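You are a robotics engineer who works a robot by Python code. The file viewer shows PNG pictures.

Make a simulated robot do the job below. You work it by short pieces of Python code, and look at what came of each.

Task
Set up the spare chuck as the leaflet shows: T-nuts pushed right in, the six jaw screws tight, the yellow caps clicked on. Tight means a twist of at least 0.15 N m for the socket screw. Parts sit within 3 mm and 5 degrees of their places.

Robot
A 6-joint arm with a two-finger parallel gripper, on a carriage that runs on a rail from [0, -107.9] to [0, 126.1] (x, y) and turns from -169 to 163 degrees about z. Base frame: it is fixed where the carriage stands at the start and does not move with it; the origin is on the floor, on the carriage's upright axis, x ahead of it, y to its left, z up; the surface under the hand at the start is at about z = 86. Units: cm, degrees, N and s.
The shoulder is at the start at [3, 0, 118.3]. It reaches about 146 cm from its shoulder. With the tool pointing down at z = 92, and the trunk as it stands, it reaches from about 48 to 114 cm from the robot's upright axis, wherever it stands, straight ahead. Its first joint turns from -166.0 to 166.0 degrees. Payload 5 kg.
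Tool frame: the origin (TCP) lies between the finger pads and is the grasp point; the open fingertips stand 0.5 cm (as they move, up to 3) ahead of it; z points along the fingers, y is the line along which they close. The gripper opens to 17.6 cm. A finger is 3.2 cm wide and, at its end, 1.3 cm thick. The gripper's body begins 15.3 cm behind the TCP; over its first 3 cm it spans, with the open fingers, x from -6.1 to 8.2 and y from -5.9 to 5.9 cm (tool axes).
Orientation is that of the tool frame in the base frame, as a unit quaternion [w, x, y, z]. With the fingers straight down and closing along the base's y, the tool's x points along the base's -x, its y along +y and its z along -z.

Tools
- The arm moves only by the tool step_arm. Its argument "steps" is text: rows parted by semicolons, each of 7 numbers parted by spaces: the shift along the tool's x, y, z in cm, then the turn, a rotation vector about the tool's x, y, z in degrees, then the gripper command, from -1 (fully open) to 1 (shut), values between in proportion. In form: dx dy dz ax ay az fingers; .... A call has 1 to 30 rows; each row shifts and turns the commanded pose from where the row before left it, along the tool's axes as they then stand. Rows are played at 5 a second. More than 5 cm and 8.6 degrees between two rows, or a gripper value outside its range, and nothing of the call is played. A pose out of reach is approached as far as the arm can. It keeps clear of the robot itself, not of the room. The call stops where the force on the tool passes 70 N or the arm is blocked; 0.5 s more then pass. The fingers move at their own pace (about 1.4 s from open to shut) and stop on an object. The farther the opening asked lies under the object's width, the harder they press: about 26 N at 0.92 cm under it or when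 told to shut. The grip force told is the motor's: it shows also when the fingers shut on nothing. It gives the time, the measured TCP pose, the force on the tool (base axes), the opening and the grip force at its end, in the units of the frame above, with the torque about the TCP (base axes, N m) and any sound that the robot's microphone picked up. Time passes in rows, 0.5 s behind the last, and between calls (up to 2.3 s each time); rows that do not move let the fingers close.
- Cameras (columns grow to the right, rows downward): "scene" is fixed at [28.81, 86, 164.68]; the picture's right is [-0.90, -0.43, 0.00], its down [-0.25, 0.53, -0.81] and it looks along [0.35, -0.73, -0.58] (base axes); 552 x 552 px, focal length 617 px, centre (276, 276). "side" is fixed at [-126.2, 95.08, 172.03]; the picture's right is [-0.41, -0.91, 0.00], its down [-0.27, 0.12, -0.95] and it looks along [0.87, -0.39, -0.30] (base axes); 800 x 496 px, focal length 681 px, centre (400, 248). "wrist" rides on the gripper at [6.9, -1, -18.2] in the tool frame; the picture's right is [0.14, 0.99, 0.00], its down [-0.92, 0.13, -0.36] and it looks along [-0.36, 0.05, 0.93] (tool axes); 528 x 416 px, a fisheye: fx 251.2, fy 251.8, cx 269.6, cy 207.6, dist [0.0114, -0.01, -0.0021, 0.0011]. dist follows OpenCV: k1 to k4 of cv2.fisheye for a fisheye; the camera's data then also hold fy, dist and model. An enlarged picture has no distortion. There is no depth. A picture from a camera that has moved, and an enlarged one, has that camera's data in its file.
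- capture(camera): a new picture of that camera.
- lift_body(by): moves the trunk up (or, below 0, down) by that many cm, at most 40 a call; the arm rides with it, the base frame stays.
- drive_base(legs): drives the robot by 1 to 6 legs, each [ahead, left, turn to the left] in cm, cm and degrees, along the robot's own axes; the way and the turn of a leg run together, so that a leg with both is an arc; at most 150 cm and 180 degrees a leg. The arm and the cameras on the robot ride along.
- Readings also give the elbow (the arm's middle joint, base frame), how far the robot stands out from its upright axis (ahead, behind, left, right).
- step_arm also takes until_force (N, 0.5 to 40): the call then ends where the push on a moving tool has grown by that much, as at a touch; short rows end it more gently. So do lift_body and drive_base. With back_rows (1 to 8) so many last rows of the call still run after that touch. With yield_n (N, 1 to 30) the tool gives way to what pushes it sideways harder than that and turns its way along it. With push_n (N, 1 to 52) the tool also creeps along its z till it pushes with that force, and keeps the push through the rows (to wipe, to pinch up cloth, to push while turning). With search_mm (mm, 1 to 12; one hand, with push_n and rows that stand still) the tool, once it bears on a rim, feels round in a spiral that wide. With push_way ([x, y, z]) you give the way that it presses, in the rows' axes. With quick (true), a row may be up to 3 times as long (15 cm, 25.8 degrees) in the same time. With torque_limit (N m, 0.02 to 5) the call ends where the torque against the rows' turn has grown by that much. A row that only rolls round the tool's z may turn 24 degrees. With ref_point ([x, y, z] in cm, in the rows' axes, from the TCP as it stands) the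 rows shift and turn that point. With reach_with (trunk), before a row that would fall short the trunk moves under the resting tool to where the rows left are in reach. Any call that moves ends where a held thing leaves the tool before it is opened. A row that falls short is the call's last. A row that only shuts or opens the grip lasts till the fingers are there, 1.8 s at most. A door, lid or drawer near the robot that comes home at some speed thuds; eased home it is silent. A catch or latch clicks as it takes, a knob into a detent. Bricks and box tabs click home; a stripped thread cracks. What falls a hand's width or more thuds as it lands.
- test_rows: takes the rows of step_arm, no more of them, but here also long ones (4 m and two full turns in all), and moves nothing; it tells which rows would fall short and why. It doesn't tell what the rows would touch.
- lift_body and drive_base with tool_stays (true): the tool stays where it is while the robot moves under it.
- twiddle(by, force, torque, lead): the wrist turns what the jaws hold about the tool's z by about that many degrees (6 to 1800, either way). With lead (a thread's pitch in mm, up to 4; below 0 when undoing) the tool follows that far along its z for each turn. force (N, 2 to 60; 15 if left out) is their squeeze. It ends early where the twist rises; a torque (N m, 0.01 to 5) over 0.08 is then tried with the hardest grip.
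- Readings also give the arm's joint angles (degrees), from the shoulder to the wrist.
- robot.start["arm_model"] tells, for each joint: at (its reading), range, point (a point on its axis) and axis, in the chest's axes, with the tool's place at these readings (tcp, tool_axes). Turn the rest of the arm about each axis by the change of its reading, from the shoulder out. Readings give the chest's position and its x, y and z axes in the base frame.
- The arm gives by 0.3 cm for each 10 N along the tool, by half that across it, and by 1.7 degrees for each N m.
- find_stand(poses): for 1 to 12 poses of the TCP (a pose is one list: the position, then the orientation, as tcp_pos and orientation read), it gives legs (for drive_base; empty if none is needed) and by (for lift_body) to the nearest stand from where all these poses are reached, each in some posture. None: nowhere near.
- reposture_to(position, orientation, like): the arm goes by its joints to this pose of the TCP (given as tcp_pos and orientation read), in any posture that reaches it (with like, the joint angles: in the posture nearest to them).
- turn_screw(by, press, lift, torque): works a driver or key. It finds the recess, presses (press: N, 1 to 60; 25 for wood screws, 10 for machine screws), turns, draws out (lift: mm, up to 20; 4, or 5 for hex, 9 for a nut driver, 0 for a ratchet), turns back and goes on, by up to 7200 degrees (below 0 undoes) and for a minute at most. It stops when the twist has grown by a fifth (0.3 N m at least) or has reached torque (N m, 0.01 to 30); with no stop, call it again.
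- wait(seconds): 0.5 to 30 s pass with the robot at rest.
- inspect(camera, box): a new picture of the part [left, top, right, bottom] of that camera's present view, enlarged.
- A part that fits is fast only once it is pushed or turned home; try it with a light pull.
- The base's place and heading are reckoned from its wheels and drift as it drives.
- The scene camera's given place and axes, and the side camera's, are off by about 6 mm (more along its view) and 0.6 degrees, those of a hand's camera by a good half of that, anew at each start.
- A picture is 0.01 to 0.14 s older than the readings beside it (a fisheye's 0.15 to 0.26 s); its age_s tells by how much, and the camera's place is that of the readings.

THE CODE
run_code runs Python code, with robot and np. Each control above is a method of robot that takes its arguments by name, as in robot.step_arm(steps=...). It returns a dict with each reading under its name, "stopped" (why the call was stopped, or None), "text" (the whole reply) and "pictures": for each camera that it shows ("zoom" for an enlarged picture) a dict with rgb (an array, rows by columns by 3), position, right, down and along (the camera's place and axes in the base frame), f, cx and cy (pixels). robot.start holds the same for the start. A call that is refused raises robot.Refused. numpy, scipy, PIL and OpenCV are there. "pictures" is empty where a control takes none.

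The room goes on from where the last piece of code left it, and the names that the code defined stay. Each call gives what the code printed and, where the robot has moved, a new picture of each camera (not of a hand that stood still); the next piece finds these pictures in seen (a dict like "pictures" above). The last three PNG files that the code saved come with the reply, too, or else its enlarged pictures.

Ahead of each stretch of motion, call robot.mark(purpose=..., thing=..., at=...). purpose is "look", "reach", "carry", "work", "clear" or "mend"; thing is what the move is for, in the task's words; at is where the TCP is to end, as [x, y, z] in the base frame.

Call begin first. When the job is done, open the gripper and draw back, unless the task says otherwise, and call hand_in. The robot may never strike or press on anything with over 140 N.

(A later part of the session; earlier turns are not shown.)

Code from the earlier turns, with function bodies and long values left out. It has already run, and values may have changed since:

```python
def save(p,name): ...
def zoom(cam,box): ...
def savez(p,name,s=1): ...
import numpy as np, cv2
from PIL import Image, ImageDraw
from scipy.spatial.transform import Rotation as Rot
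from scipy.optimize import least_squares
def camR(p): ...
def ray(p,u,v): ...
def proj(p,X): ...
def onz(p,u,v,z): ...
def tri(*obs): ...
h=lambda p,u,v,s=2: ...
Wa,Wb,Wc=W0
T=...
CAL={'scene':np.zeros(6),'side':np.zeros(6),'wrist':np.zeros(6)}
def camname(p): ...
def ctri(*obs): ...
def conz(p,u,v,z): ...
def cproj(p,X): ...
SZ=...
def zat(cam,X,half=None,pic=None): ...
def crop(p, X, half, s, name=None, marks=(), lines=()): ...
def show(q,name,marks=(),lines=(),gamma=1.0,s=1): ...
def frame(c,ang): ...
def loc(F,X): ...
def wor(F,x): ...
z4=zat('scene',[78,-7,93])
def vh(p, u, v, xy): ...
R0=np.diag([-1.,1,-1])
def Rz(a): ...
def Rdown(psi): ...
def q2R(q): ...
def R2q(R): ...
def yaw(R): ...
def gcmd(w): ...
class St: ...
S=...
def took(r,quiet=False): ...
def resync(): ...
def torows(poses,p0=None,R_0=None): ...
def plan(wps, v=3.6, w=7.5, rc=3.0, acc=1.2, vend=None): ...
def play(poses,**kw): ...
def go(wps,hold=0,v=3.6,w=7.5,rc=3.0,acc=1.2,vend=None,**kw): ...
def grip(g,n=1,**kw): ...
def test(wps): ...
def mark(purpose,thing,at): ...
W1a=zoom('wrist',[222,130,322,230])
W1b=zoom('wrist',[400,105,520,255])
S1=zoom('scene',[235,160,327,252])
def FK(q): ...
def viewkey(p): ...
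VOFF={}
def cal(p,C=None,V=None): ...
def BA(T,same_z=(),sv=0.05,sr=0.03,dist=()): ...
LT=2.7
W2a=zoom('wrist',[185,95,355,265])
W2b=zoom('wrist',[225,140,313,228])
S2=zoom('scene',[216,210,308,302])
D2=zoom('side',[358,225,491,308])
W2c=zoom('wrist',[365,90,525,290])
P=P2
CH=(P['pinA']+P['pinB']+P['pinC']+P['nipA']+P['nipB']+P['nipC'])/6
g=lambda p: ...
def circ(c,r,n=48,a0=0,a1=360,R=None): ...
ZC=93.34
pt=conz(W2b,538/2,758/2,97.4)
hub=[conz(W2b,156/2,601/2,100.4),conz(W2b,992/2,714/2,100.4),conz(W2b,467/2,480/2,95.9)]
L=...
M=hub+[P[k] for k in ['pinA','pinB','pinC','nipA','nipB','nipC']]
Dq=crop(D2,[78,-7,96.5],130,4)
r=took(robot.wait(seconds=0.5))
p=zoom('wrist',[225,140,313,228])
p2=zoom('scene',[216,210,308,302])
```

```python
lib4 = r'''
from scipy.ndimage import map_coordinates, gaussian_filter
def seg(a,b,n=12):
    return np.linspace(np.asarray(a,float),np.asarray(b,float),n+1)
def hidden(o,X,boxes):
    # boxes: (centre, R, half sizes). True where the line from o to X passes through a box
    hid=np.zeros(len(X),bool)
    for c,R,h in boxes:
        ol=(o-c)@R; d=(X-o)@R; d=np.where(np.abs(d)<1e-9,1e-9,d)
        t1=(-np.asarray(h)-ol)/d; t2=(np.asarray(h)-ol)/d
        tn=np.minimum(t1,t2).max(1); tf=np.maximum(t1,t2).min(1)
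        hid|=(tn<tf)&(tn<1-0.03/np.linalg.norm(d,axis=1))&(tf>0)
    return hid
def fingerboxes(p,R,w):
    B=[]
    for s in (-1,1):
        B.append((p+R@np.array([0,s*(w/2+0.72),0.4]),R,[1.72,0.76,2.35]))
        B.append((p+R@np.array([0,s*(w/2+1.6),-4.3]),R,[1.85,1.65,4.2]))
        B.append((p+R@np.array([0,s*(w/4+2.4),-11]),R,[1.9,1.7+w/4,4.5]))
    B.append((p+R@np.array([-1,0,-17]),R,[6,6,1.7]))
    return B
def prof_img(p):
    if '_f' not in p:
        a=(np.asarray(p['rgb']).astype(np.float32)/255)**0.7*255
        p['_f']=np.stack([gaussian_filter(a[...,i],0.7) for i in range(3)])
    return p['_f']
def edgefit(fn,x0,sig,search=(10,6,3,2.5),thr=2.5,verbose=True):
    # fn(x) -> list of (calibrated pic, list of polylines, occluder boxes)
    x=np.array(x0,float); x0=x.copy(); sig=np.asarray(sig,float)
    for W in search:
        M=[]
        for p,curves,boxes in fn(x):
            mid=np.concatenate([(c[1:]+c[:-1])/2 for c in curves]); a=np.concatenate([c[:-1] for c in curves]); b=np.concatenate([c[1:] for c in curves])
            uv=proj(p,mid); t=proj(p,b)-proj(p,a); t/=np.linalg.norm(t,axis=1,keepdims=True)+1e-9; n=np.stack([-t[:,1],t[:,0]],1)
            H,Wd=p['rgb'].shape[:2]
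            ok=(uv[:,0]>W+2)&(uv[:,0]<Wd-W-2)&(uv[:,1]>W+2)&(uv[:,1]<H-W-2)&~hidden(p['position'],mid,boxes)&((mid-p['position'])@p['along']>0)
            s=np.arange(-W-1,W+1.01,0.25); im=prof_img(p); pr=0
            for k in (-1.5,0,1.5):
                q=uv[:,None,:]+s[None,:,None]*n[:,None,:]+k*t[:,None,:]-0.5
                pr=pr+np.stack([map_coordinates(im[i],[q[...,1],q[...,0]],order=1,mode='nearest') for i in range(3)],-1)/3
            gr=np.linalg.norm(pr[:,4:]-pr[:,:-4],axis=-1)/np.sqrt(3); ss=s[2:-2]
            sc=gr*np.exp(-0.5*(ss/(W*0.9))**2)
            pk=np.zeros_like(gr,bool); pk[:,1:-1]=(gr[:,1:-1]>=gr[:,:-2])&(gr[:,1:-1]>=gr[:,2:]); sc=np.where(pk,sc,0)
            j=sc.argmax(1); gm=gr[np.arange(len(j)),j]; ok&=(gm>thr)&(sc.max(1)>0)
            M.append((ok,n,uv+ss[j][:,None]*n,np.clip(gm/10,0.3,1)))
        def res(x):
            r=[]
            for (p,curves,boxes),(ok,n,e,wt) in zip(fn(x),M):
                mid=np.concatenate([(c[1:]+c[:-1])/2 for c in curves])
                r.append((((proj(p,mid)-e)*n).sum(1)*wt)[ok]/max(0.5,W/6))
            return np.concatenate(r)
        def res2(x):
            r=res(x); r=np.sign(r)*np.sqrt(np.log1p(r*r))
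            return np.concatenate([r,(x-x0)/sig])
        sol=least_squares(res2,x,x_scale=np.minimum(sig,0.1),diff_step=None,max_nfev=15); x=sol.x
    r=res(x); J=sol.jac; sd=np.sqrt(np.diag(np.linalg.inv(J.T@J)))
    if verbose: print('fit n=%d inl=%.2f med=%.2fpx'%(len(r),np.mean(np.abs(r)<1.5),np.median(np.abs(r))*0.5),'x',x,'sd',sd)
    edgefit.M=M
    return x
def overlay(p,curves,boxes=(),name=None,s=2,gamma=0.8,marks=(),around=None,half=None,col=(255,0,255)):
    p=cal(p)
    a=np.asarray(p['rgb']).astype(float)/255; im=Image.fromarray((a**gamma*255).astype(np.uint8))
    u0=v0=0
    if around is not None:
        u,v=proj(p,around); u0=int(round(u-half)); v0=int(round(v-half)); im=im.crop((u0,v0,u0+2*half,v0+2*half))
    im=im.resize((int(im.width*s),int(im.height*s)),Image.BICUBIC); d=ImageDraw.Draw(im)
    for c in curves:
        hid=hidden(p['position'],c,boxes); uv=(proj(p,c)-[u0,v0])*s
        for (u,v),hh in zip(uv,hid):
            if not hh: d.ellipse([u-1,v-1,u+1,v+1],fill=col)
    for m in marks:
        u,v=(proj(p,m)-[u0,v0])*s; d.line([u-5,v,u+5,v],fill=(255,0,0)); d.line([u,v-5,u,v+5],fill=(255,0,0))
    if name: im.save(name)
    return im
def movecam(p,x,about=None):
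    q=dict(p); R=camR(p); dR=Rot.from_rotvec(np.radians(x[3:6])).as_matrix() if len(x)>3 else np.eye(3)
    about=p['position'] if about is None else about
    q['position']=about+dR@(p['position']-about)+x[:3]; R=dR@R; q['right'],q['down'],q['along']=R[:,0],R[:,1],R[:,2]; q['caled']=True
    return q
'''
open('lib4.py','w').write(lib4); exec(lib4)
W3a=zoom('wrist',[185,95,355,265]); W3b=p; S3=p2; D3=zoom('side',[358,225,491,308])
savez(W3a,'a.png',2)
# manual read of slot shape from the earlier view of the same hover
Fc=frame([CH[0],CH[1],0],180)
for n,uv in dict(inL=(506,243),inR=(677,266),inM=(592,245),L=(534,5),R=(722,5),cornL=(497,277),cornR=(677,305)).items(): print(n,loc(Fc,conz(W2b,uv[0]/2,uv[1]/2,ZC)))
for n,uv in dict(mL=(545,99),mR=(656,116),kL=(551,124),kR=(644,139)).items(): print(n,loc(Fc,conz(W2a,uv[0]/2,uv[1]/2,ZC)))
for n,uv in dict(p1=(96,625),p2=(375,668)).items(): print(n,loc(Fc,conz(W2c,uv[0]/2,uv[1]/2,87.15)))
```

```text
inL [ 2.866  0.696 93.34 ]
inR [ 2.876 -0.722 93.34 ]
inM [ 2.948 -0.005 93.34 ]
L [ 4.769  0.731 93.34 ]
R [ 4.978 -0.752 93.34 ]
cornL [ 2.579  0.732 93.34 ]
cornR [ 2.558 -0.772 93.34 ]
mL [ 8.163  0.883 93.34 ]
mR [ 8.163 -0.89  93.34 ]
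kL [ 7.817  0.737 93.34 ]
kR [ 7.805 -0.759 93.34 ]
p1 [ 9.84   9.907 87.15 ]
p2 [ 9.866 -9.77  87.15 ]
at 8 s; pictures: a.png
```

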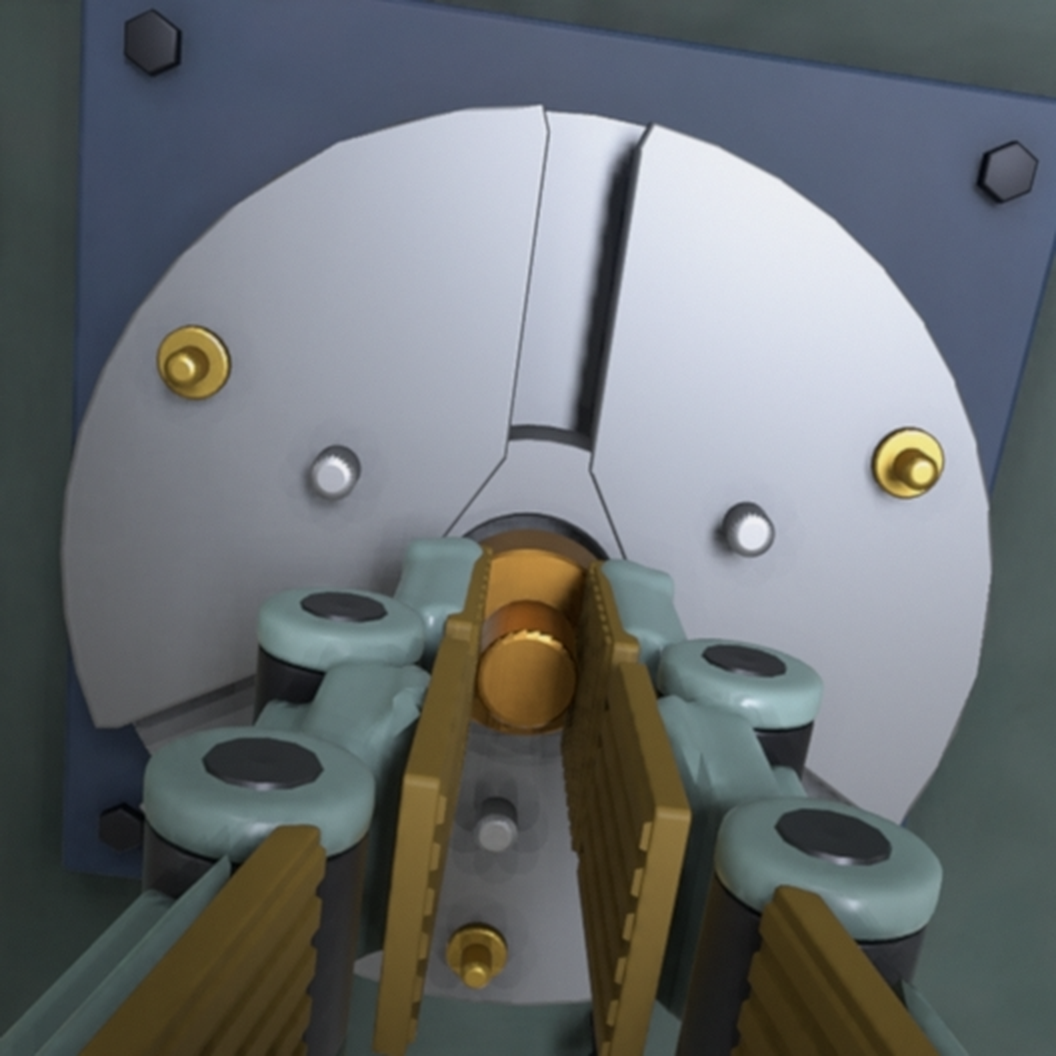

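```python
for k,uv in {'pinA':(749.5,532.5),'pinB':(331,477),'pinC':(495.5,833),'nipA':(920.5,472),'nipB':(180,368),'nipC':(476,974),'bolt1':(1010,171),'bolt2':(151,41)}.items(): T[k].append((W3a,uv[0]/2,uv[1]/2))
C,V,P2=BA(T,SZ,sv=0.12,sr=0.1,dist=[('t1h1','t1h2',2.2),('t2h1','t2h2',2.2),('t3h1','t3h2',2.2)])
CAL.update(C); VOFF.update(V); P=P2
CH=(P['pinA']+P['pinB']+P['pinC']+P['nipA']+P['nipB']+P['nipC'])/6; print(CH)
print([np.degrees(np.arctan2(*(P[k]-CH)[[1,0]])) for k in ['pinA','pinB','pinC','nipA','nipB','nipC']],[np.hypot(*(P[k]-CH)[:2]) for k in ['pinA','pinB','pinC','nipA','nipB','nipC']],P['pinA'],P['nipA'],P['bore'],P['t1h1'],P['bolt1'])
cw=cal(W3a)['position']; print(cw)
for n,(a,b) in dict(farTip=((653.4,469),(467,480)),farTop=((656.4,253),(422,633)),hubFar=((701.4,196),(156,601)),hubNear=((564.4,341),(992,714))).items():
    X,e=ctri((S3,a[0]/2,a[1]/2),(W3b,b[0]/2,b[1]/2)); print(n,X,X-cw,e)
CANG=0.13
ZC=P['pinA'][2]-0.85
def chuck_curves(stage=0):
    F=frame([CH[0],CH[1],0],CANG); L=[]
    for k in range(3):
        L.append(wor(F,circ([0,0,ZC-0.02],8.2,40,-53+120*k,53+120*k)))
        G=frame([CH[0],CH[1],0],CANG+120*k)
        if stage<7: L.append(wor(G,circ([7.0,0,ZC+0.18],0.595,24)))
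        G=frame([CH[0],CH[1],0],CANG+60+120*k)
        if stage<3:
            for s in (-1,1): L.append(wor(G,seg([3.1,s*0.735,ZC-0.02],[7.7,s*0.735,ZC-0.02],14)))
    return L
def fn(x): return [(movecam(cal(W3a),x),chuck_curves(),fingerboxes(S.cp,S.cR,1.56))]
x=edgefit(fn,np.zeros(6),[.2,.2,.2,.05,.05,.05])
overlay(*fn(x)[0],name='a.png')
def fn(x): return [(movecam(cal(S3),x),chuck_curves(),fingerboxes(S.cp,S.cR,1.56))]
x=edgefit(fn,np.zeros(3),[.2,.2,.01],search=(3,2.5))
overlay(*fn(x)[0],name='b.png')
```

```text
rms 0.7215801156059621 {'scene': array([-0.245,  0.347, -1.025,  0.143, -0.511, -0.064]), 'side': array([ 0.13 ,  0.569,  0.056, -0.157, -0.048, -0.192]), 'wrist': array([-0.1  ,  0.06 , -0.383,  0.294, -0.199, -0.126])}
[ 67.5  -33.4  135.65] [-0.047  0.059 -0.126 -0.001 -0.004  0.053]
[ 70.89  -7.77 116.88] [ 0.005 -0.036 -0.011  0.02  -0.07  -0.03 ]
[ 70.95  -7.88 116.86] [ 0.04   0.053  0.092 -0.082 -0.01  -0.008]
[ 76.34 -27.03 114.31] [ 0.005 -0.113  0.048  0.027  0.174 -0.007]
[77.998 -6.979 94.309]
[np.float64(120.2201407549651), np.float64(-119.63597718918838), np.float64(0.019765546537803352), np.float64(120.06865074833401), np.float64(-119.88714494589361), np.float64(0.18197900798710148)] [np.float64(4.089110867733009), np.float64(4.0873789531625055), np.float64(4.101899293496328), np.float64(7.009881368706121), np.float64(7.002026687907197), np.float64(6.978715955771971)] [75.939 -3.446 94.192] [74.485 -0.913 94.43 ] [77.972 -6.963 93.348] [78.538  9.268 87.825] [69.497  1.52  87.506]
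[ 70.827  -7.916 117.248]
farTip [76.296 -7.741 95.975] [  5.469   0.175 -21.273] [0.06, 0.06]
farTop [ 76.234  -7.914 100.194] [  5.407   0.002 -17.054] [0.01, 0.01]
hubFar [ 76.178  -9.523 100.448] [  5.351  -1.606 -16.8  ] [0.01, 0.01]
hubNear [ 76.181  -4.411 100.451] [  5.354   3.505 -16.797] [0.01, 0.01]
fit n=175 inl=0.76 med=0.32px x [-0.048 -0.015 -0.123  0.004 -0.027  0.058] sd [0.019 0.021 0.01  0.046 0.045 0.027]
fit n=226 inl=0.77 med=0.29px x [-0.03   0.052 -0.018] sd [0.007 0.013 0.009]
at 8 s; pictures: a.png, b.png
```

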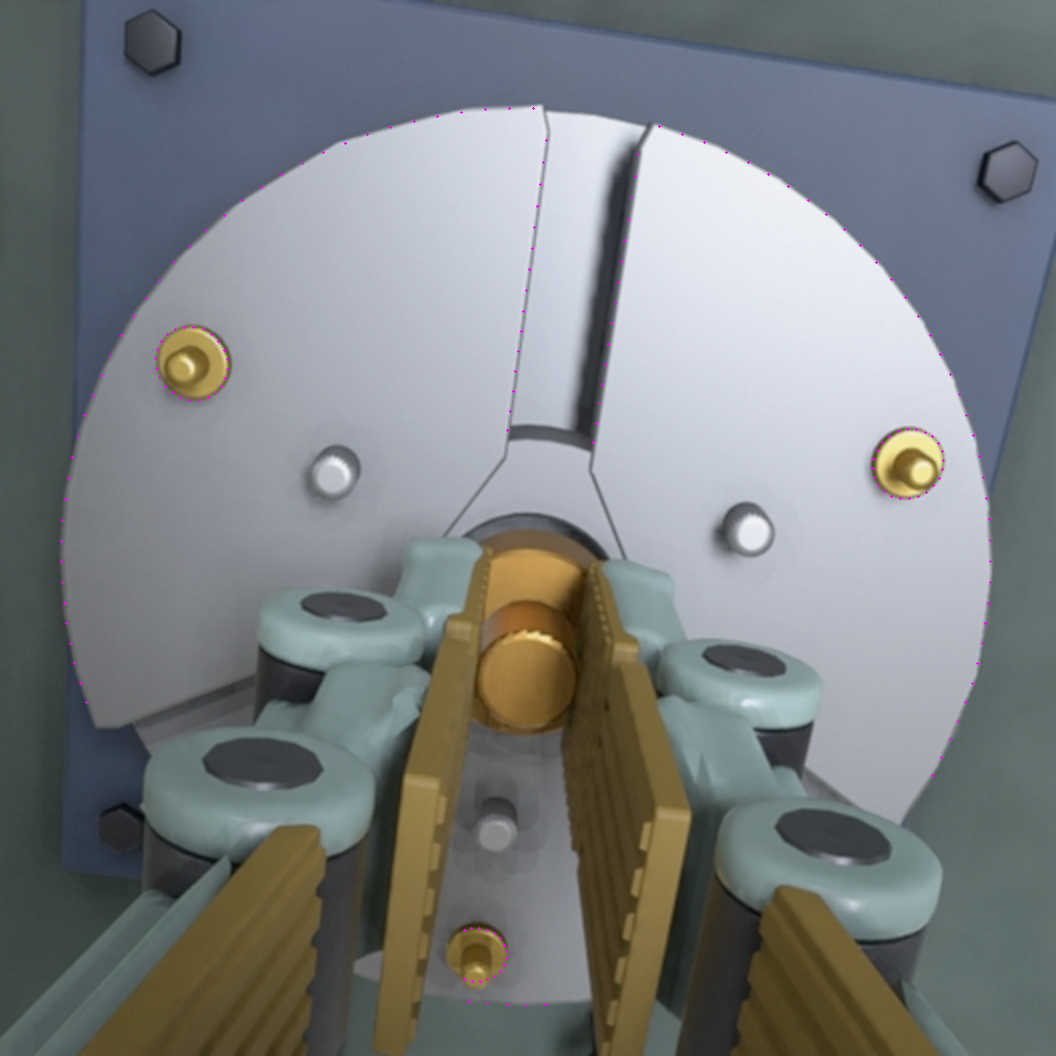

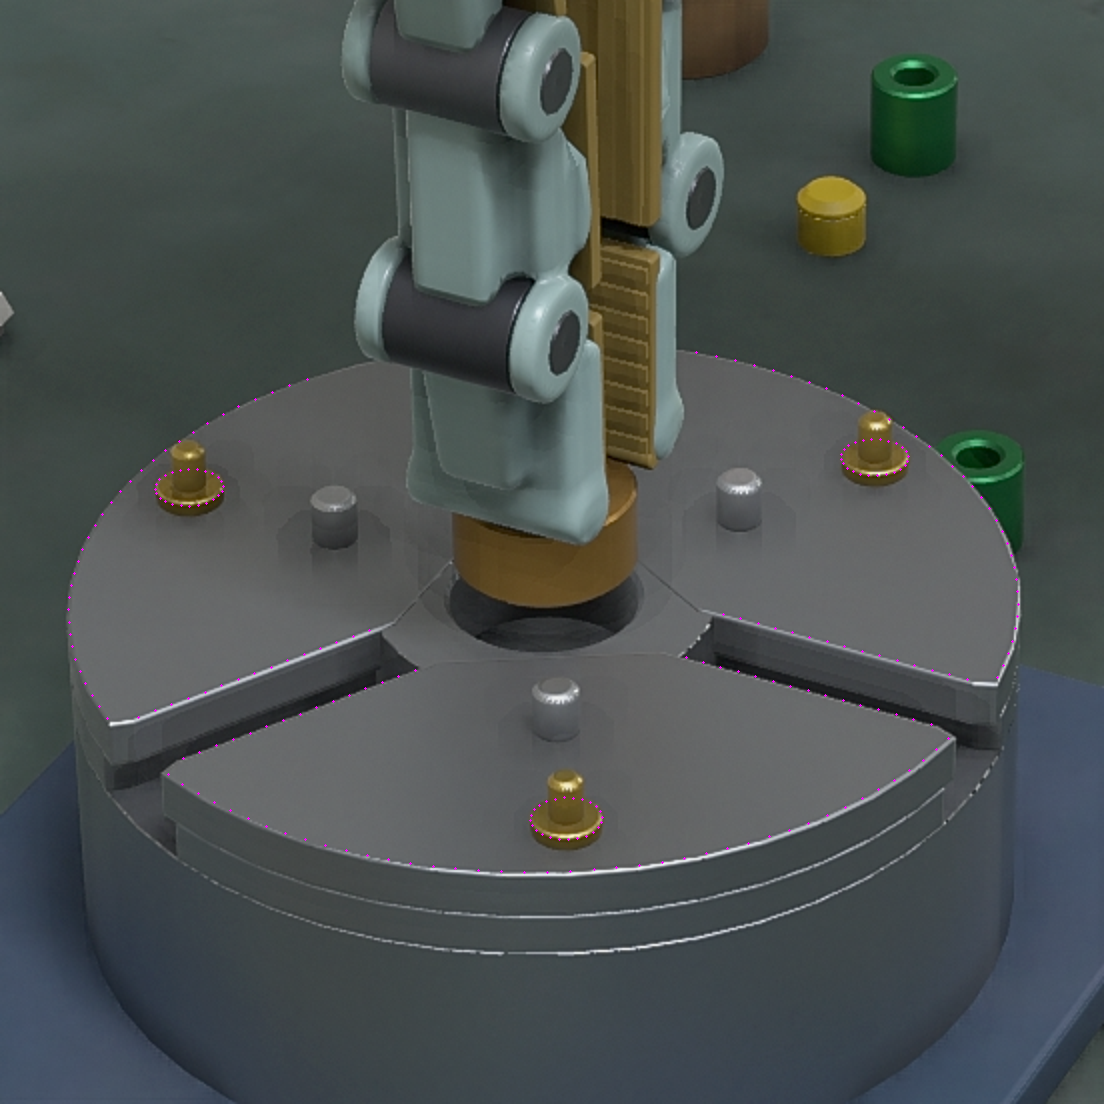

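```python
CP=dict(r=8.2,z=ZC,zc=ZC+0.18,rc=0.595,rn=7.0,hw=0.735,x=CH[0],y=CH[1],a=CANG)
def chuck_curves(stage=0,c=None):
    c=CP if c is None else c
    F=frame([c['x'],c['y'],0],c['a']); L=[]
    for k in range(3):
        L.append(wor(F,circ([0,0,c['z']],c['r'],40,-53+120*k,53+120*k)))
        G=frame([c['x'],c['y'],0],c['a']+120*k)
        if stage<7: L.append(wor(G,circ([c['rn'],0,c['zc']],c['rc'],24)))
        G=frame([c['x'],c['y'],0],c['a']+60+120*k)
        if stage<3:
            for s in (-1,1): L.append(wor(G,seg([3.1,s*c['hw'],c['z']],[7.7,s*c['hw'],c['z']],14)))
    return L
ks=list(CP); FB=fingerboxes(S.cp,S.cR,1.56)
pw,ps_,pd=cal(W3a),cal(S3),cal(D3); pw0=cal(Wb); pw1=cal(W1b); pe=cal(z4)
def fn(x):
    cc=chuck_curves(0,dict(zip(ks,x))); return [(pw,cc,FB),(ps_,cc,FB),(pd,cc,FB),(pe,cc,[]),(pw1,cc,[])]
x=edgefit(fn,[CP[k] for k in ks],[.1]*8+[.3],search=(3,2.5,2.5))
CP=dict(zip(ks,x)); print(CP)
def fn(x): return [(movecam(pw,x),chuck_curves(),FB)]
x=edgefit(fn,np.zeros(6),[.2,.2,.2,.05,.05,.05])
pb=cal(W3b)
def vcirc(p,c,r,side,n=24,span=75):
    # arc of a level circle, on the side facing (side=1) or turned from (side=-1) the camera
    d=(p['position']-c)[:2]*side; a=np.degrees(np.arctan2(d[1],d[0])); return circ(c,r,n,a-span,a+span)
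def sil(p,c,r,z0,z1,n=6):
    d=(p['position']-c)[:2]; a=np.arctan2(d[1],d[0]); L=[]
    for s in (-1,1):
        b=a+s*np.arccos(min(1,r/np.linalg.norm(d))); q=np.array([c[0]+r*np.cos(b),c[1]+r*np.sin(b)]); L.append(seg([*q,z0],[*q,z1],n))
    return L
def fn(x):
    c=x[:3]; out=[]
    for p in (pb,ps_,pd):
        L=[vcirc(p,c+[0,0,.03],1.58,1),vcirc(p,c+[0,0,1.39],1.58,1)]
        if p is not pb: L+=sil(p,c,1.59,c[2]+.1,c[2]+1.3)
        else: L+=[vcirc(p,c+[0,0,1.4],0.79,1),vcirc(p,c+[0,0,3.04],0.76,-1)]
        out.append((p,L,FB))
    return out
x=edgefit(fn,[78,-7,94.2],[.2,.2,.2],search=(6,3,2.5)); plugb=x
overlay(*fn(x)[0],name='a.png'); overlay(*fn(x)[1],name='b.png',around=x,half=120,s=4)
```

```text
fit n=1158 inl=0.73 med=0.45px x [ 8.242 93.365 93.63   0.59   6.999  0.697 77.983 -6.946  0.081] sd [0.002 0.002 0.003 0.002 0.003 0.002 0.002 0.002 0.016]
{'r': np.float64(8.242425304110528), 'z': np.float64(93.36517863977254), 'zc': np.float64(93.6296313358254), 'rc': np.float64(0.5902431996567961), 'rn': np.float64(6.999290094220762), 'hw': np.float64(0.6969980886666887), 'x': np.float64(77.98265277874283), 'y': np.float64(-6.945947172339234), 'a': np.float64(0.08077103591055498)}
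fit n=170 inl=0.78 med=0.25px x [-0.081 -0.006  0.043  0.036  0.007  0.079] sd [0.019 0.02  0.009 0.045 0.045 0.024]
fit n=133 inl=0.67 med=0.56px x [77.963 -6.955 94.171] sd [0.003 0.003 0.006]
at 8 s; pictures: a.png, b.png
```

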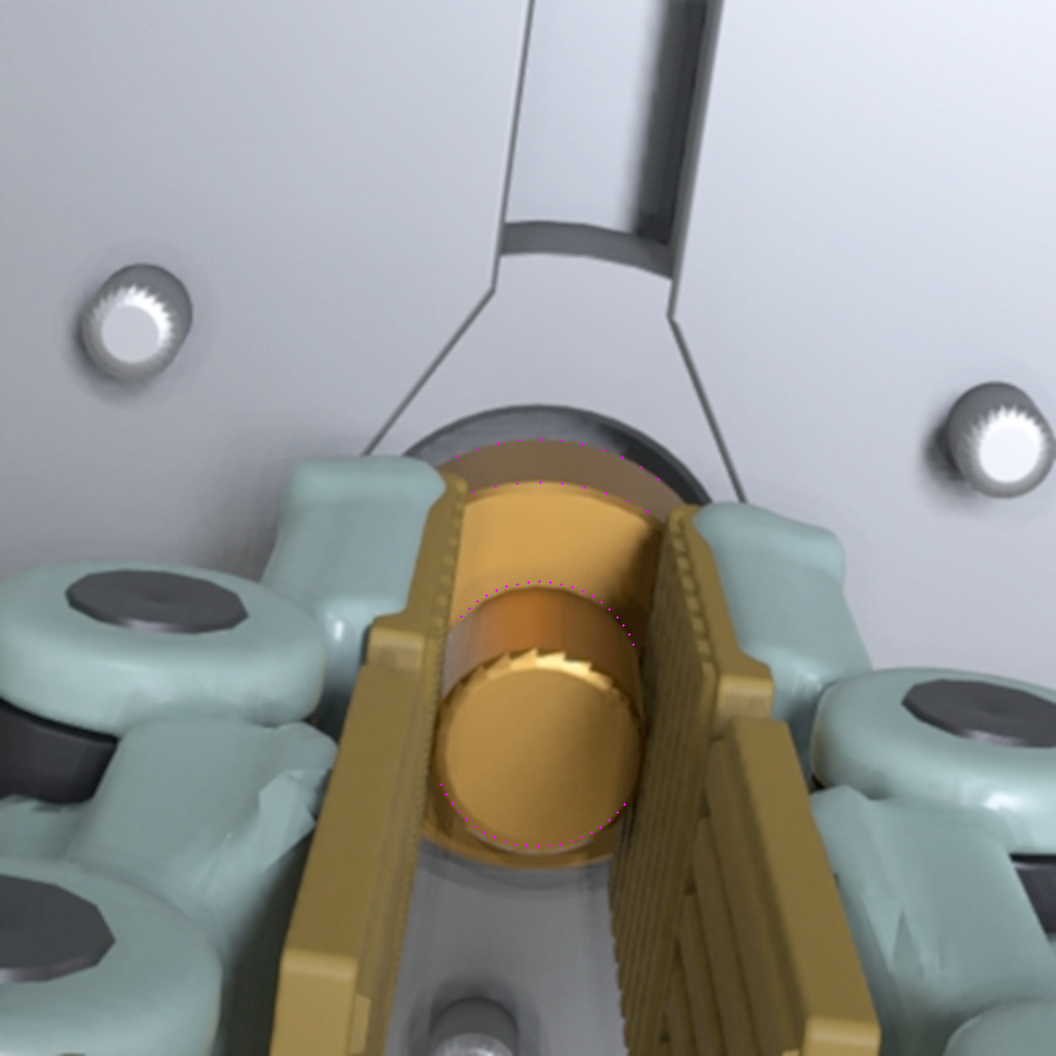

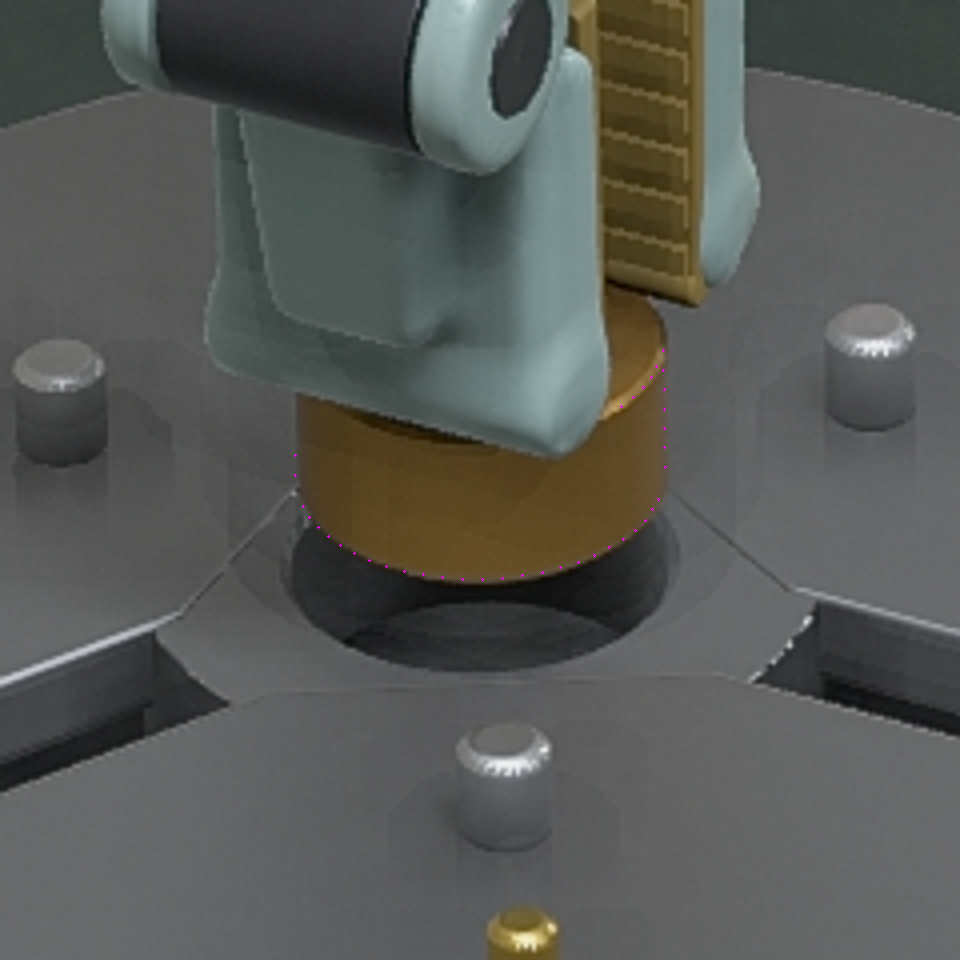

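```python
CP.update(x=77.993,y=-6.968,a=0.11,z=93.35)
CH=np.array([CP['x'],CP['y'],CP['z']]); ZC=93.35
CAMT=np.array([7.02,-0.955,-18.6])
Rn=R0.T@camR(robot.start['pictures']['wrist'])
def setpose(cam_cal,raw):
    Rt=camR(raw)@Rn.T
    old=S.cp.copy(); S.cR=Rt; S.cp=cam_cal['position']-Rt@CAMT; S.off=S.cp-S.p
    print('pose',S.cp,'was',old,'off to reading',S.off,'yaw %.2f'%yaw(Rt),'tilt',np.degrees(Rt[:2,2]))
def resync():
    S.cp=S.p+S.off; S.cR=S.R.copy()
setpose(pw,W3a)
d=np.array([CH[0]-77.975,CH[1]+6.955,0])
tg=S.cp+d+[0,0,-2.5]
mark('carry','brass centre plug',tg+[0,0,.3])
r=go([(tg,None,None)],v=0.4,acc=0.4,until_force=5)
print(r['text'])
```

```text
pose [77.844 -6.965 98.647] was [78.006 -6.988 98.4  ] off to reading [-0.126 -0.155  0.027] yaw -0.02 tilt [-0.01  -0.003]
t=10.2 p [77.88 -6.82 96.26] yaw -0.11 tilt 0.26 F [0.8, 0.2, 0.2] M [-0.02, 0.02, 0.0] w 1.56 gf 25.3 q7 -5.3 | stop: stopped in row 7: the force on the tool changed by as much as was asked; the commanded pose now lies on the row's line, as far along as the tool got | joints allow a turn about the tool's z of: [170.0, -160.0] stopped in row 7: the force on the tool changed by as much as was asked; the commanded pose now lies on the row's line, as far along as the tool got
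clock: 10.2
tcp_pos: [77.88, -6.82, 96.26]
orientation: [0.002, 0.001, 1.0, 0.001]
wrist_force: [0.8, 0.2, 0.2]
moment: [-0.02, 0.02, 0.0]
width: 1.56
grasp_force: 25.3
joint angles: [5.3, 39.3, 0.0, 106.0, 0.1, 34.5, -5.3]
elbow: [47.3, -3.88, 165.7]
joints allow a turn about the tool's z of: [170.0, -160.0]
trunk travel left (down, up): [-15.0, 20.0]
robot x, y, heading: [-0.17, 0.31, -0.0]
stands out: [83.9, 24.7, 149.1, 130.9]
chest position: [0.04, 0.11, 118.2]
chest axes: [[1.0, 0.0, 0.0], [0.0, 1.0, 0.0], [0.0, 0.0, 1.0]]
stopped in row 7: the force on the tool changed by as much as was asked; the commanded pose now lies on the row's line, as far along as the tool got
at 10 s; pictures: scene, wrist, side
```

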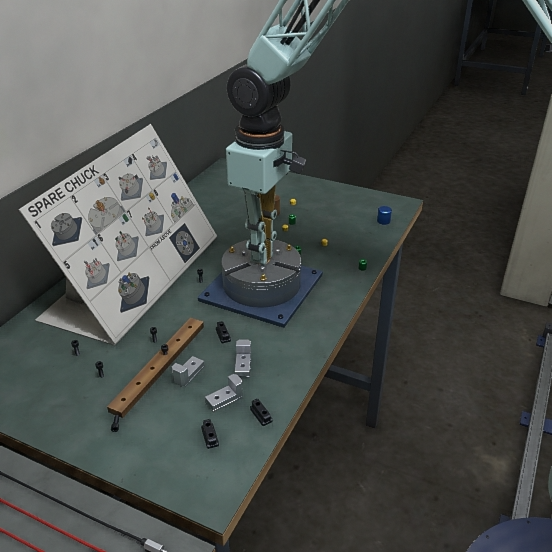

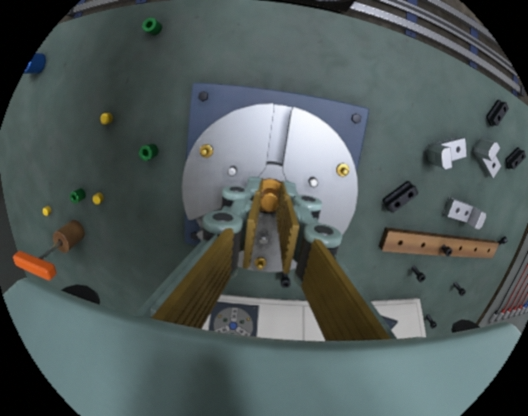

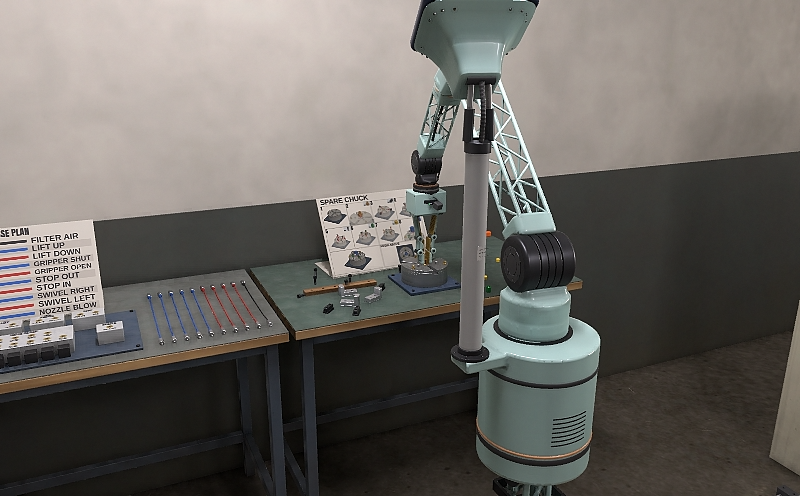

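```python
def play(poses,**kw):
    r=None
    n=len(poses); k=int(np.ceil(n/30)); assert k==1, n
    path=[S.cp.copy()]+[np.array(p[0],float) for p in poses]
    r=robot.step_arm(steps='; '.join(torows(poses)),**kw); took(r)
    S.cp,S.cR,S.g=np.array(poses[-1][0],float),poses[-1][1],poses[-1][2]
    if 'push_n' in kw or 'yield_n' in kw: resync()
    elif r['stopped']:
        if 'lies on the row' in r['stopped']:
            m=S.p+S.off; best=None
            for i in range(len(path)-1):
                a,b=path[i],path[i+1]; L=np.dot(b-a,b-a)
                t=0 if L<1e-10 else np.clip(np.dot(m-a,b-a)/L,0,1); q=a+t*(b-a)
                if best is None or np.linalg.norm(q-m)<best[0]: best=(np.linalg.norm(q-m),q,poses[i][1],poses[i][2])
            S.cp,S.cR,S.g=best[1:]
        else: resync()
        print('  now at',S.cp)
    return r
def still(g=None,n=1,at=None):
    p,R,g0=(S.cp,S.cR,S.g) if at is None else at
    return [(np.array(p),R,g0 if g is None else g)]*n
def setg(ps,g): return [(p,R,g) for p,R,_ in ps]
def ang(a,b): d=np.asarray(b)-np.asarray(a); return np.degrees(np.arctan2(d[1],d[0]))
def u(a): return np.array([np.cos(np.radians(a)),np.sin(np.radians(a)),0])
def up(p,z): return np.array([p[0],p[1],z])
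S.cR=camR(W3a)@Rn.T; S.cp=np.array([77.865,-6.978,S.cp[2]])
ZT=86.03
TN={}
for k in ('t1','t2','t3'):
    TN[k]=((P[k+'h1']+P[k+'h2'])/2,ang(P[k+'h1'],P[k+'h2'])); print(k,TN[k])
c,a=TN['t1']; Rp=Rdown(a-180)
tg=up(c-2.35*u(a),ZT+0.85+LT)
mark('clear','brass centre plug',up(S.cp,99.5))
go_=gcmd(2.5)
grip(go_)
mark('reach','T-nut 1',tg)
ps=plan([(up(S.cp,100.0),None,None),(up(tg,99.0),Rp,None),(tg,None,None)],rc=2.5,vend=0.9)
play(ps+still(n=2,at=ps[-1]))
```

```text
t1 (array([77.759, 10.043, 87.824]), np.float64(135.15824996673675))
t2 (array([61.902, 24.935, 87.825]), np.float64(146.93184594908962))
t3 (array([67.242, 32.561, 87.823]), np.float64(133.5421129220401))
t=10.7 p [77.81 -7.02 96.43] yaw -0.11 tilt 0.41 F [0.0, 0.1, 0.0] M [-0.03, -0.01, 0.0] w 2.54 gf 0.1 q7 -5.4 | stop: None | mean force: [0.33, -0.09, 0.29] joints allow a turn about the tool's z of: [170.0, -160.0]
t=13.8 p [79.47  8.56 89.65] yaw -44.67 tilt 0.16 F [-0.5, -0.1, -0.3] M [0.02, -0.04, 0.01] w 2.48 gf 0.0 q7 50.9 | stop: None | mean force: [-0.09, 0.18, -0.02] joints allow a turn about the tool's z of: [120.0, -220.0]
at 14 s; pictures: scene, wrist, side
```

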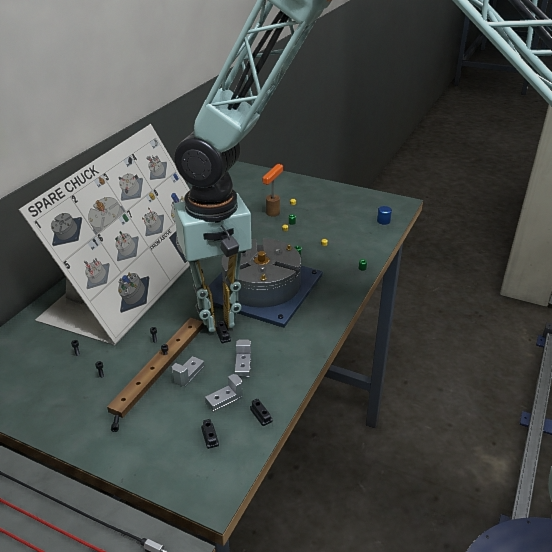

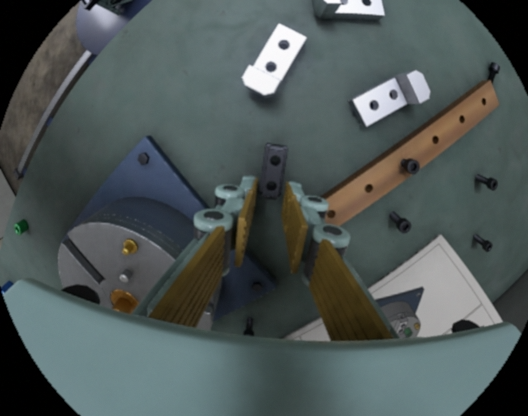

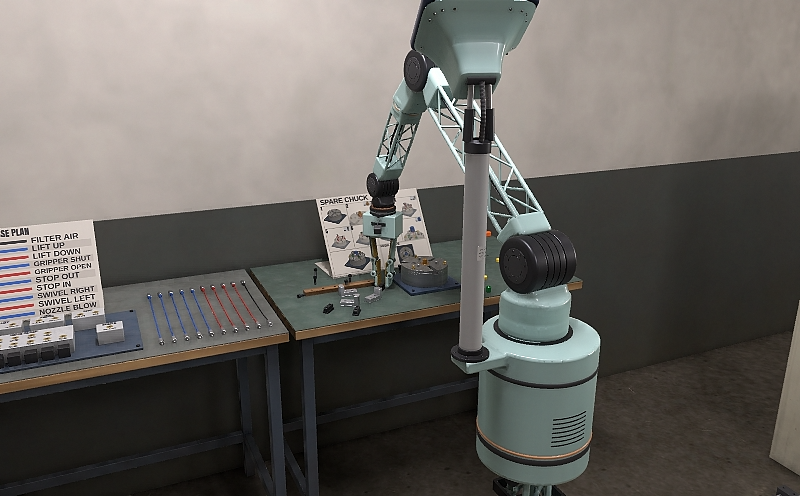

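```python
def tnut_model(c,R):
    # c: bottom centre
    W=lambda L:c+np.asarray(L)@R.T
    H=1.795; L=[]
    for s in (-1,1):
        L.append(W(circ([s*1.1,0,H],0.42,24)))
        L.append(W(seg([-1.9,s*.645,H-.02],[1.9,s*.645,H-.02],20)))
        L.append(W(seg([-1.9,s*.995,0.6],[1.9,s*.995,0.6],20)))
        L.append(W(seg([-1.9,s*.995,0.02],[1.9,s*.995,0.02],20)))
        L.append(W(seg([s*2.0,-.6,H],[s*2.0,.6,H],8)))
        L.append(W(seg([s*2.25,-.45,H-.16],[s*2.25,.45,H-.16],6)))
        L.append(W(seg([s*2.25,-.8,0.02],[s*2.25,.8,0.02],10)))
    B=[(W([0,0,0.88]),R,[2.18,0.61,0.84]),(W([0,0,0.3]),R,[2.18,0.96,0.26])]
    return L,B
def jaw_model(c,R):
    W=lambda L:c+np.asarray(L)@R.T
    H=1.46; N=3.52; L=[]
    for s in (-1,1):
        L.append(W(circ([s*1.1,0,H],0.46,24)))
        L.append(W(seg([-1.9,s*1.27,H-.02],[2.5,s*1.27,H-.02],20)))
        L.append(W(seg([-3.0,s*1.28,0.0],[2.5,s*1.28,0.0],20)))
        L.append(W(seg([-3.0,s*1.27,N-.02],[-2.05,s*1.27,N-.02],6)))
        L.append(W(seg([-3.1,s*1.25,N-.02],[-3.53,s*0.8,N-.02],4)))
        L.append(W(seg([2.6,s*1.28,0.1],[2.6,s*1.28,H-.1],6)))
    L.append(W(seg([2.6,-1.2,H-.02],[2.6,1.2,H-.02],14)))
    L.append(W(seg([-2.0,-1.2,N-.02],[-2.0,1.2,N-.02],14)))
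    L.append(W(seg([-3.55,-.7,N-.02],[-3.55,.7,N-.02],8)))
    B=[(W([-0.22,0,0.73]),R,[2.78,1.23,0.69]),(W([-2.76,0,1.75]),R,[0.73,0.8,1.7]),(W([-2.53,0,1.75]),R,[0.5,1.23,1.7])]
    return L,B
JW={}
for k in ('j1','j2','j3'): JW[k]=((P[k+'h_in']+P[k+'h_out'])/2,ang(P[k+'h_in'],P[k+'h_out'])); print(k,JW[k])
def rack_curves(): return [circ(P[k],0.41,20) for k in ('rack1','rack2','rack4','rack5','rack6')]
def guess(raw):
    q=dict(raw); Rt=camR(raw)@Rn.T; R=camR(raw)@Rot.from_rotvec(np.radians(CAL['wrist'][3:])).as_matrix()
    q['position']=S.cp+Rt@CAMT; q['right'],q['down'],q['along']=R[:,0],R[:,1],R[:,2]; q['caled']=True; q['cam']='wrist'; prof_img(q); return q
def localize(raws,curves,boxes=(),names=('a.png','b.png'),sig=(.2,.2,.2,.04,.04,.04),search=(10,6,3,2.5),apply=True):
    G=[guess(r) for r in raws]; FB=fingerboxes(S.cp,S.cR,S.last['width'])+list(boxes)
    fn=lambda x:[(movecam(q,x),curves,FB) for q in G]
    x=edgefit(fn,np.zeros(6),sig,search=search); out=[o[0] for o in fn(x)]
    for o,nm in zip(out,names):
        if nm: overlay(o,curves,FB,name=nm)
    if apply: setpose(out[0],raws[0])
    return out
Wa_=zoom('wrist',[215,20,435,230]); Wb_=zoom('wrist',[228,125,318,215])
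cur=rack_curves(); bx=[]
for k in TN: L,B=tnut_model(up(TN[k][0],ZT),Rz(TN[k][1])); cur+=L; bx+=B
for k in JW: L,B=jaw_model(up(JW[k][0],ZT),Rz(JW[k][1])); cur+=L; bx+=B
o=localize([Wa_,Wb_],cur,bx)
Sx=zat('scene',up(S.cp,88.5)); FB=fingerboxes(S.cp,S.cR,2.5)
ft=[S.cp+S.cR@np.array([1.6,s*1.24,LT]) for s in (-1,1)]+[S.cp+S.cR@np.array([1.67,s*(1.24+1.77),-1.8]) for s in (-1,1)]
overlay(Sx,cur,bx+FB,name='c.png',marks=ft)
```

```text
j1 (array([70.098, 16.109, 87.5  ]), np.float64(115.27264737958036))
j2 (array([69.353, 24.857, 87.498]), np.float64(60.9704172941483))
j3 (array([78.028, 21.586, 87.501]), np.float64(-94.60446547831701))
fit n=846 inl=0.77 med=0.48px x [ 0.03   0.033 -0.037  0.033  0.108  0.045] sd [0.011 0.01  0.005 0.026 0.028 0.009]
pose [79.455  8.418 89.543] was [79.425  8.386 89.58 ] off to reading [-0.015 -0.142 -0.107] yaw -44.59 tilt [0.288 0.046]
at 14 s; pictures: a.png, b.png, c.png
```

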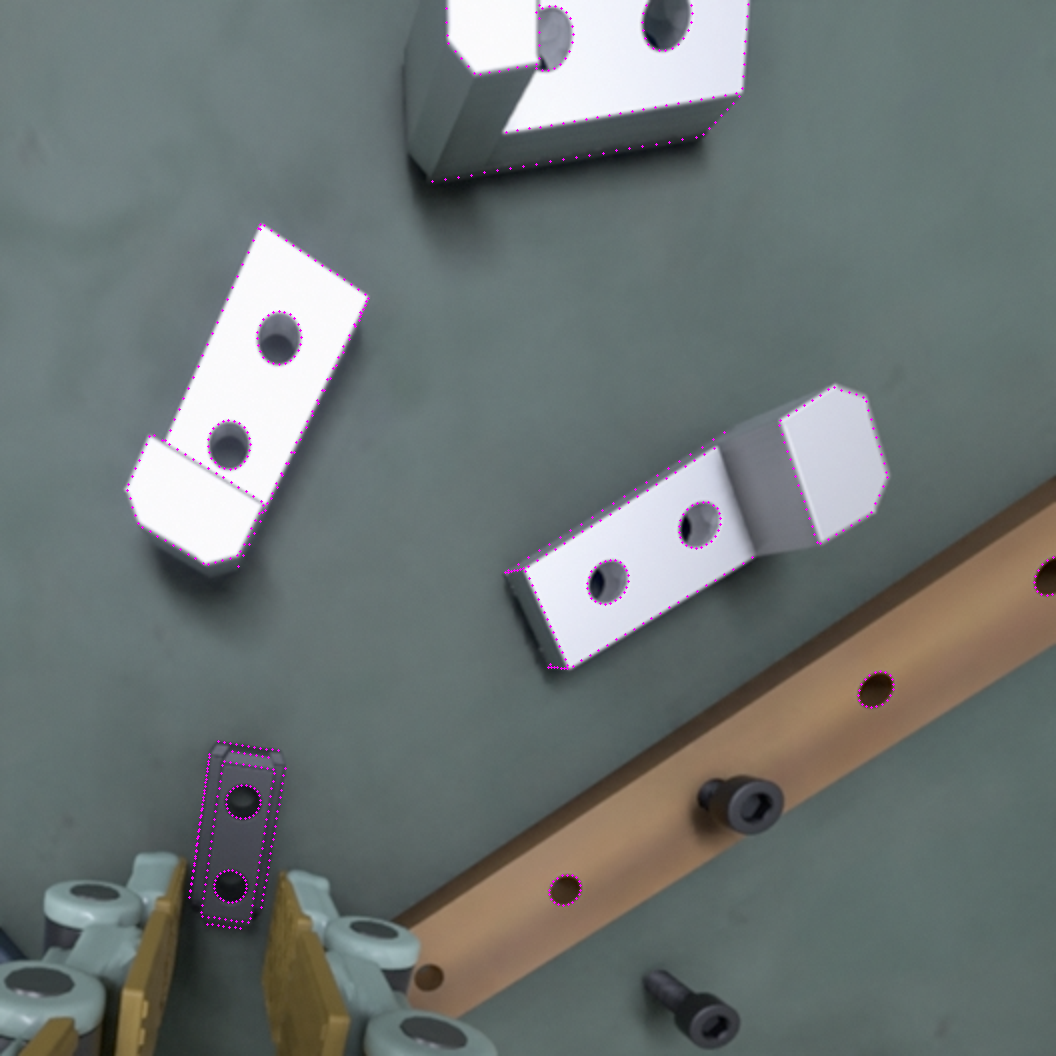

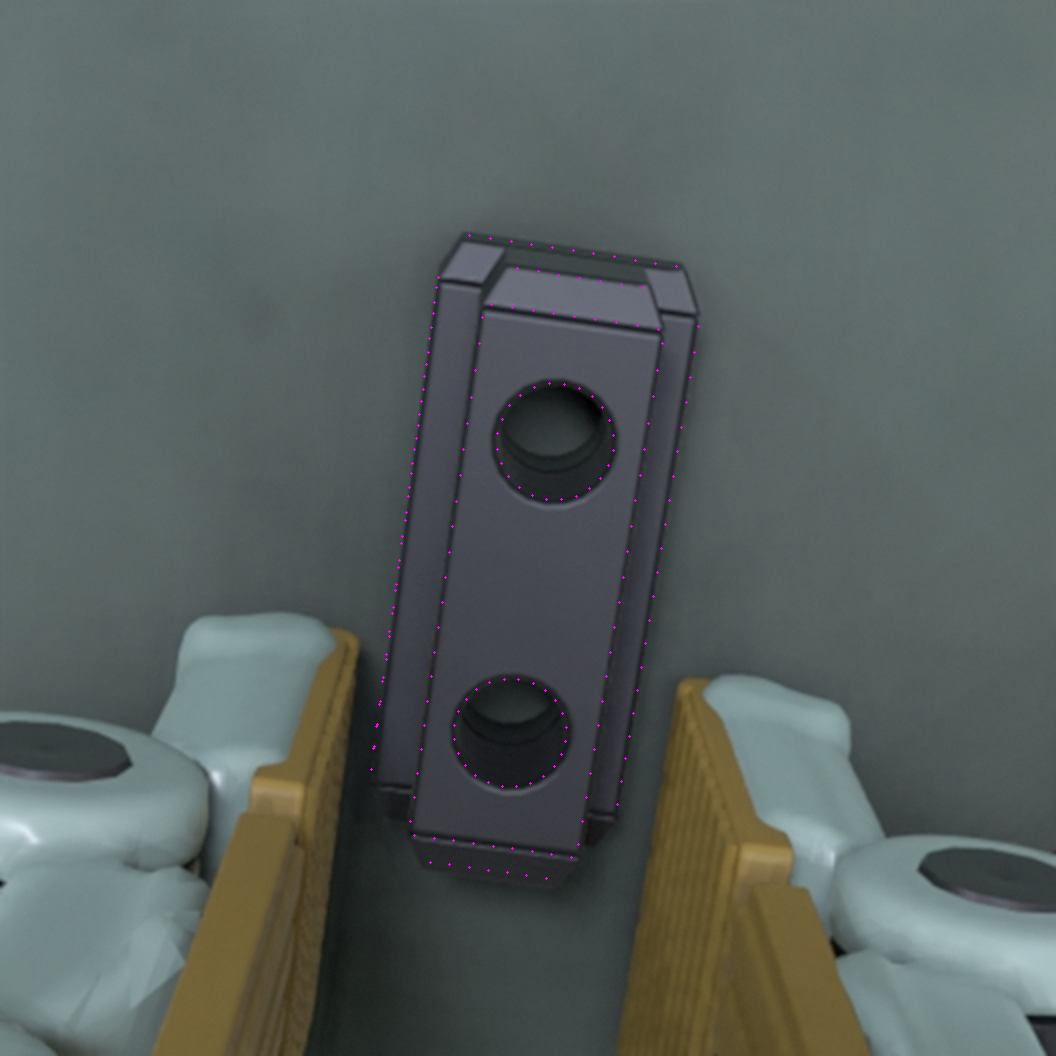

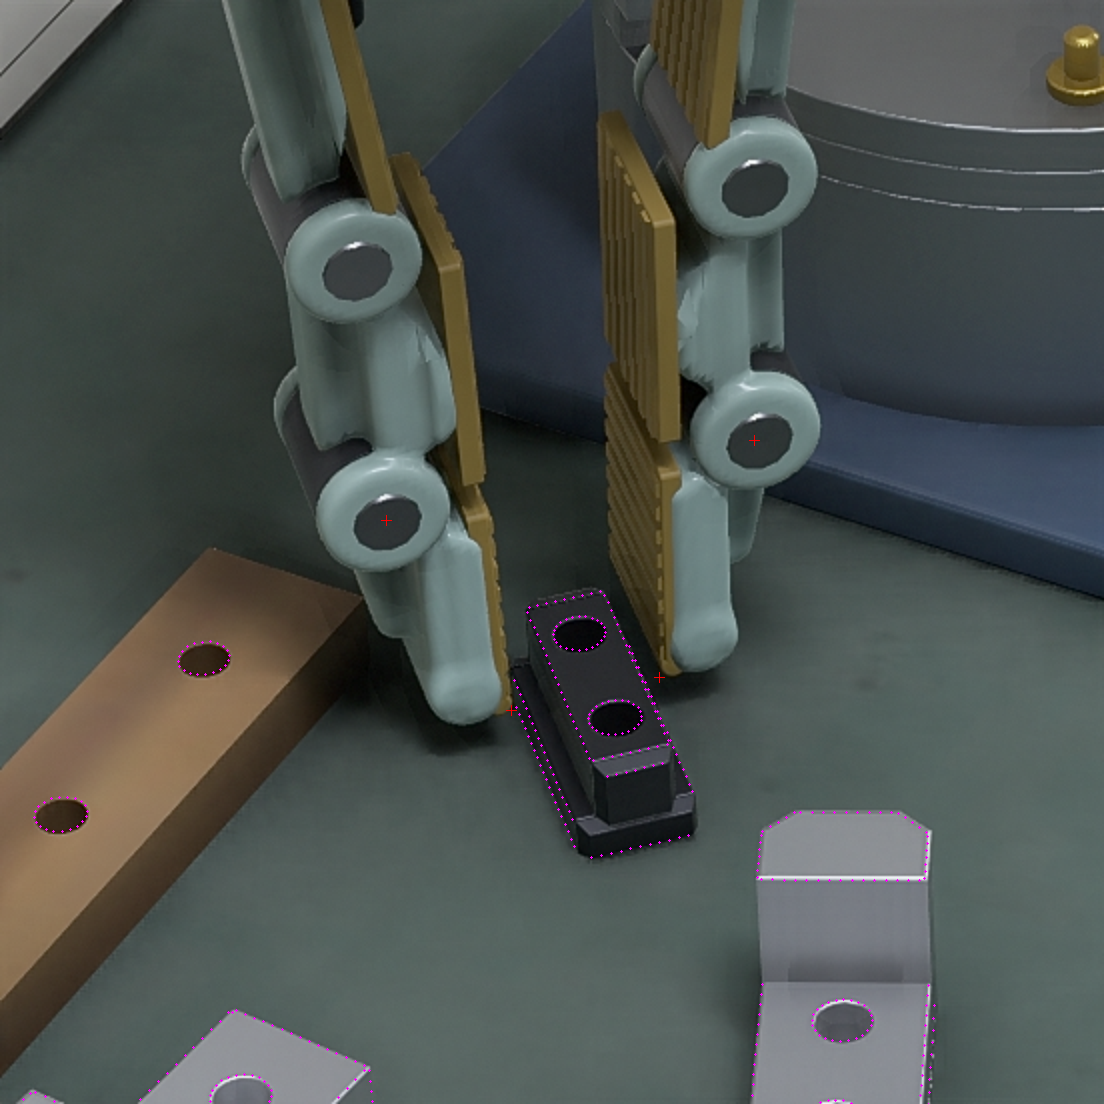

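```python
def inhand(c,R): return S.cR.T@(np.asarray(c)-S.cp), S.cR.T@R
def toolfor(c,R,H):
    Rt=R@H[1].T; return np.asarray(c)-Rt@H[0], Rt
ZF=ZC-1.5
c,a=TN['t1']; h0=S.cR.T@(up(c,ZT)-S.cp); h0[1]=0; print(h0)
Rh=S.cR.T@Rz(yaw(S.cR)+180); H=(h0,Rh)
al=60+CP['a']
tg,Rt=toolfor(up(CH+11.1*u(al),ZF+0.1),Rz(al+180),H); print(tg,yaw(Rt))
mark('reach','T-nut 1',S.cp); grip(1.0)
mark('carry','T-nut 1',tg)
ps=plan([(up(S.cp,93.2),None,None),(tg,Rt,None)],rc=2.0,w=8.3)
play(ps+still(n=3,at=ps[-1]))
```

```text
[2.359 0.    3.506]
[84.707  4.684 95.463] 60.11000000000004
t=14.6 p [79.47  8.56 89.63] yaw -44.67 tilt 0.16 F [0.3, -0.8, 0.3] M [0.05, -0.01, 0.03] w 1.36 gf 25.8 q7 50.9 | stop: None | mean force: [-0.27, -0.26, -0.01] joints allow a turn about the tool's z of: [120.0, -220.0]
t=18.7 p [84.55  4.82 95.7 ] yaw 59.90 tilt 0.51 F [-0.2, -0.2, -1.6] M [0.04, -0.05, -0.05] w 1.3 gf 26.0 q7 -56.9 | stop: None | mean force: [0.09, -0.01, -0.53] joints allow a turn about the tool's z of: [230.0, -110.0]
at 19 s; pictures: scene, wrist, side
```

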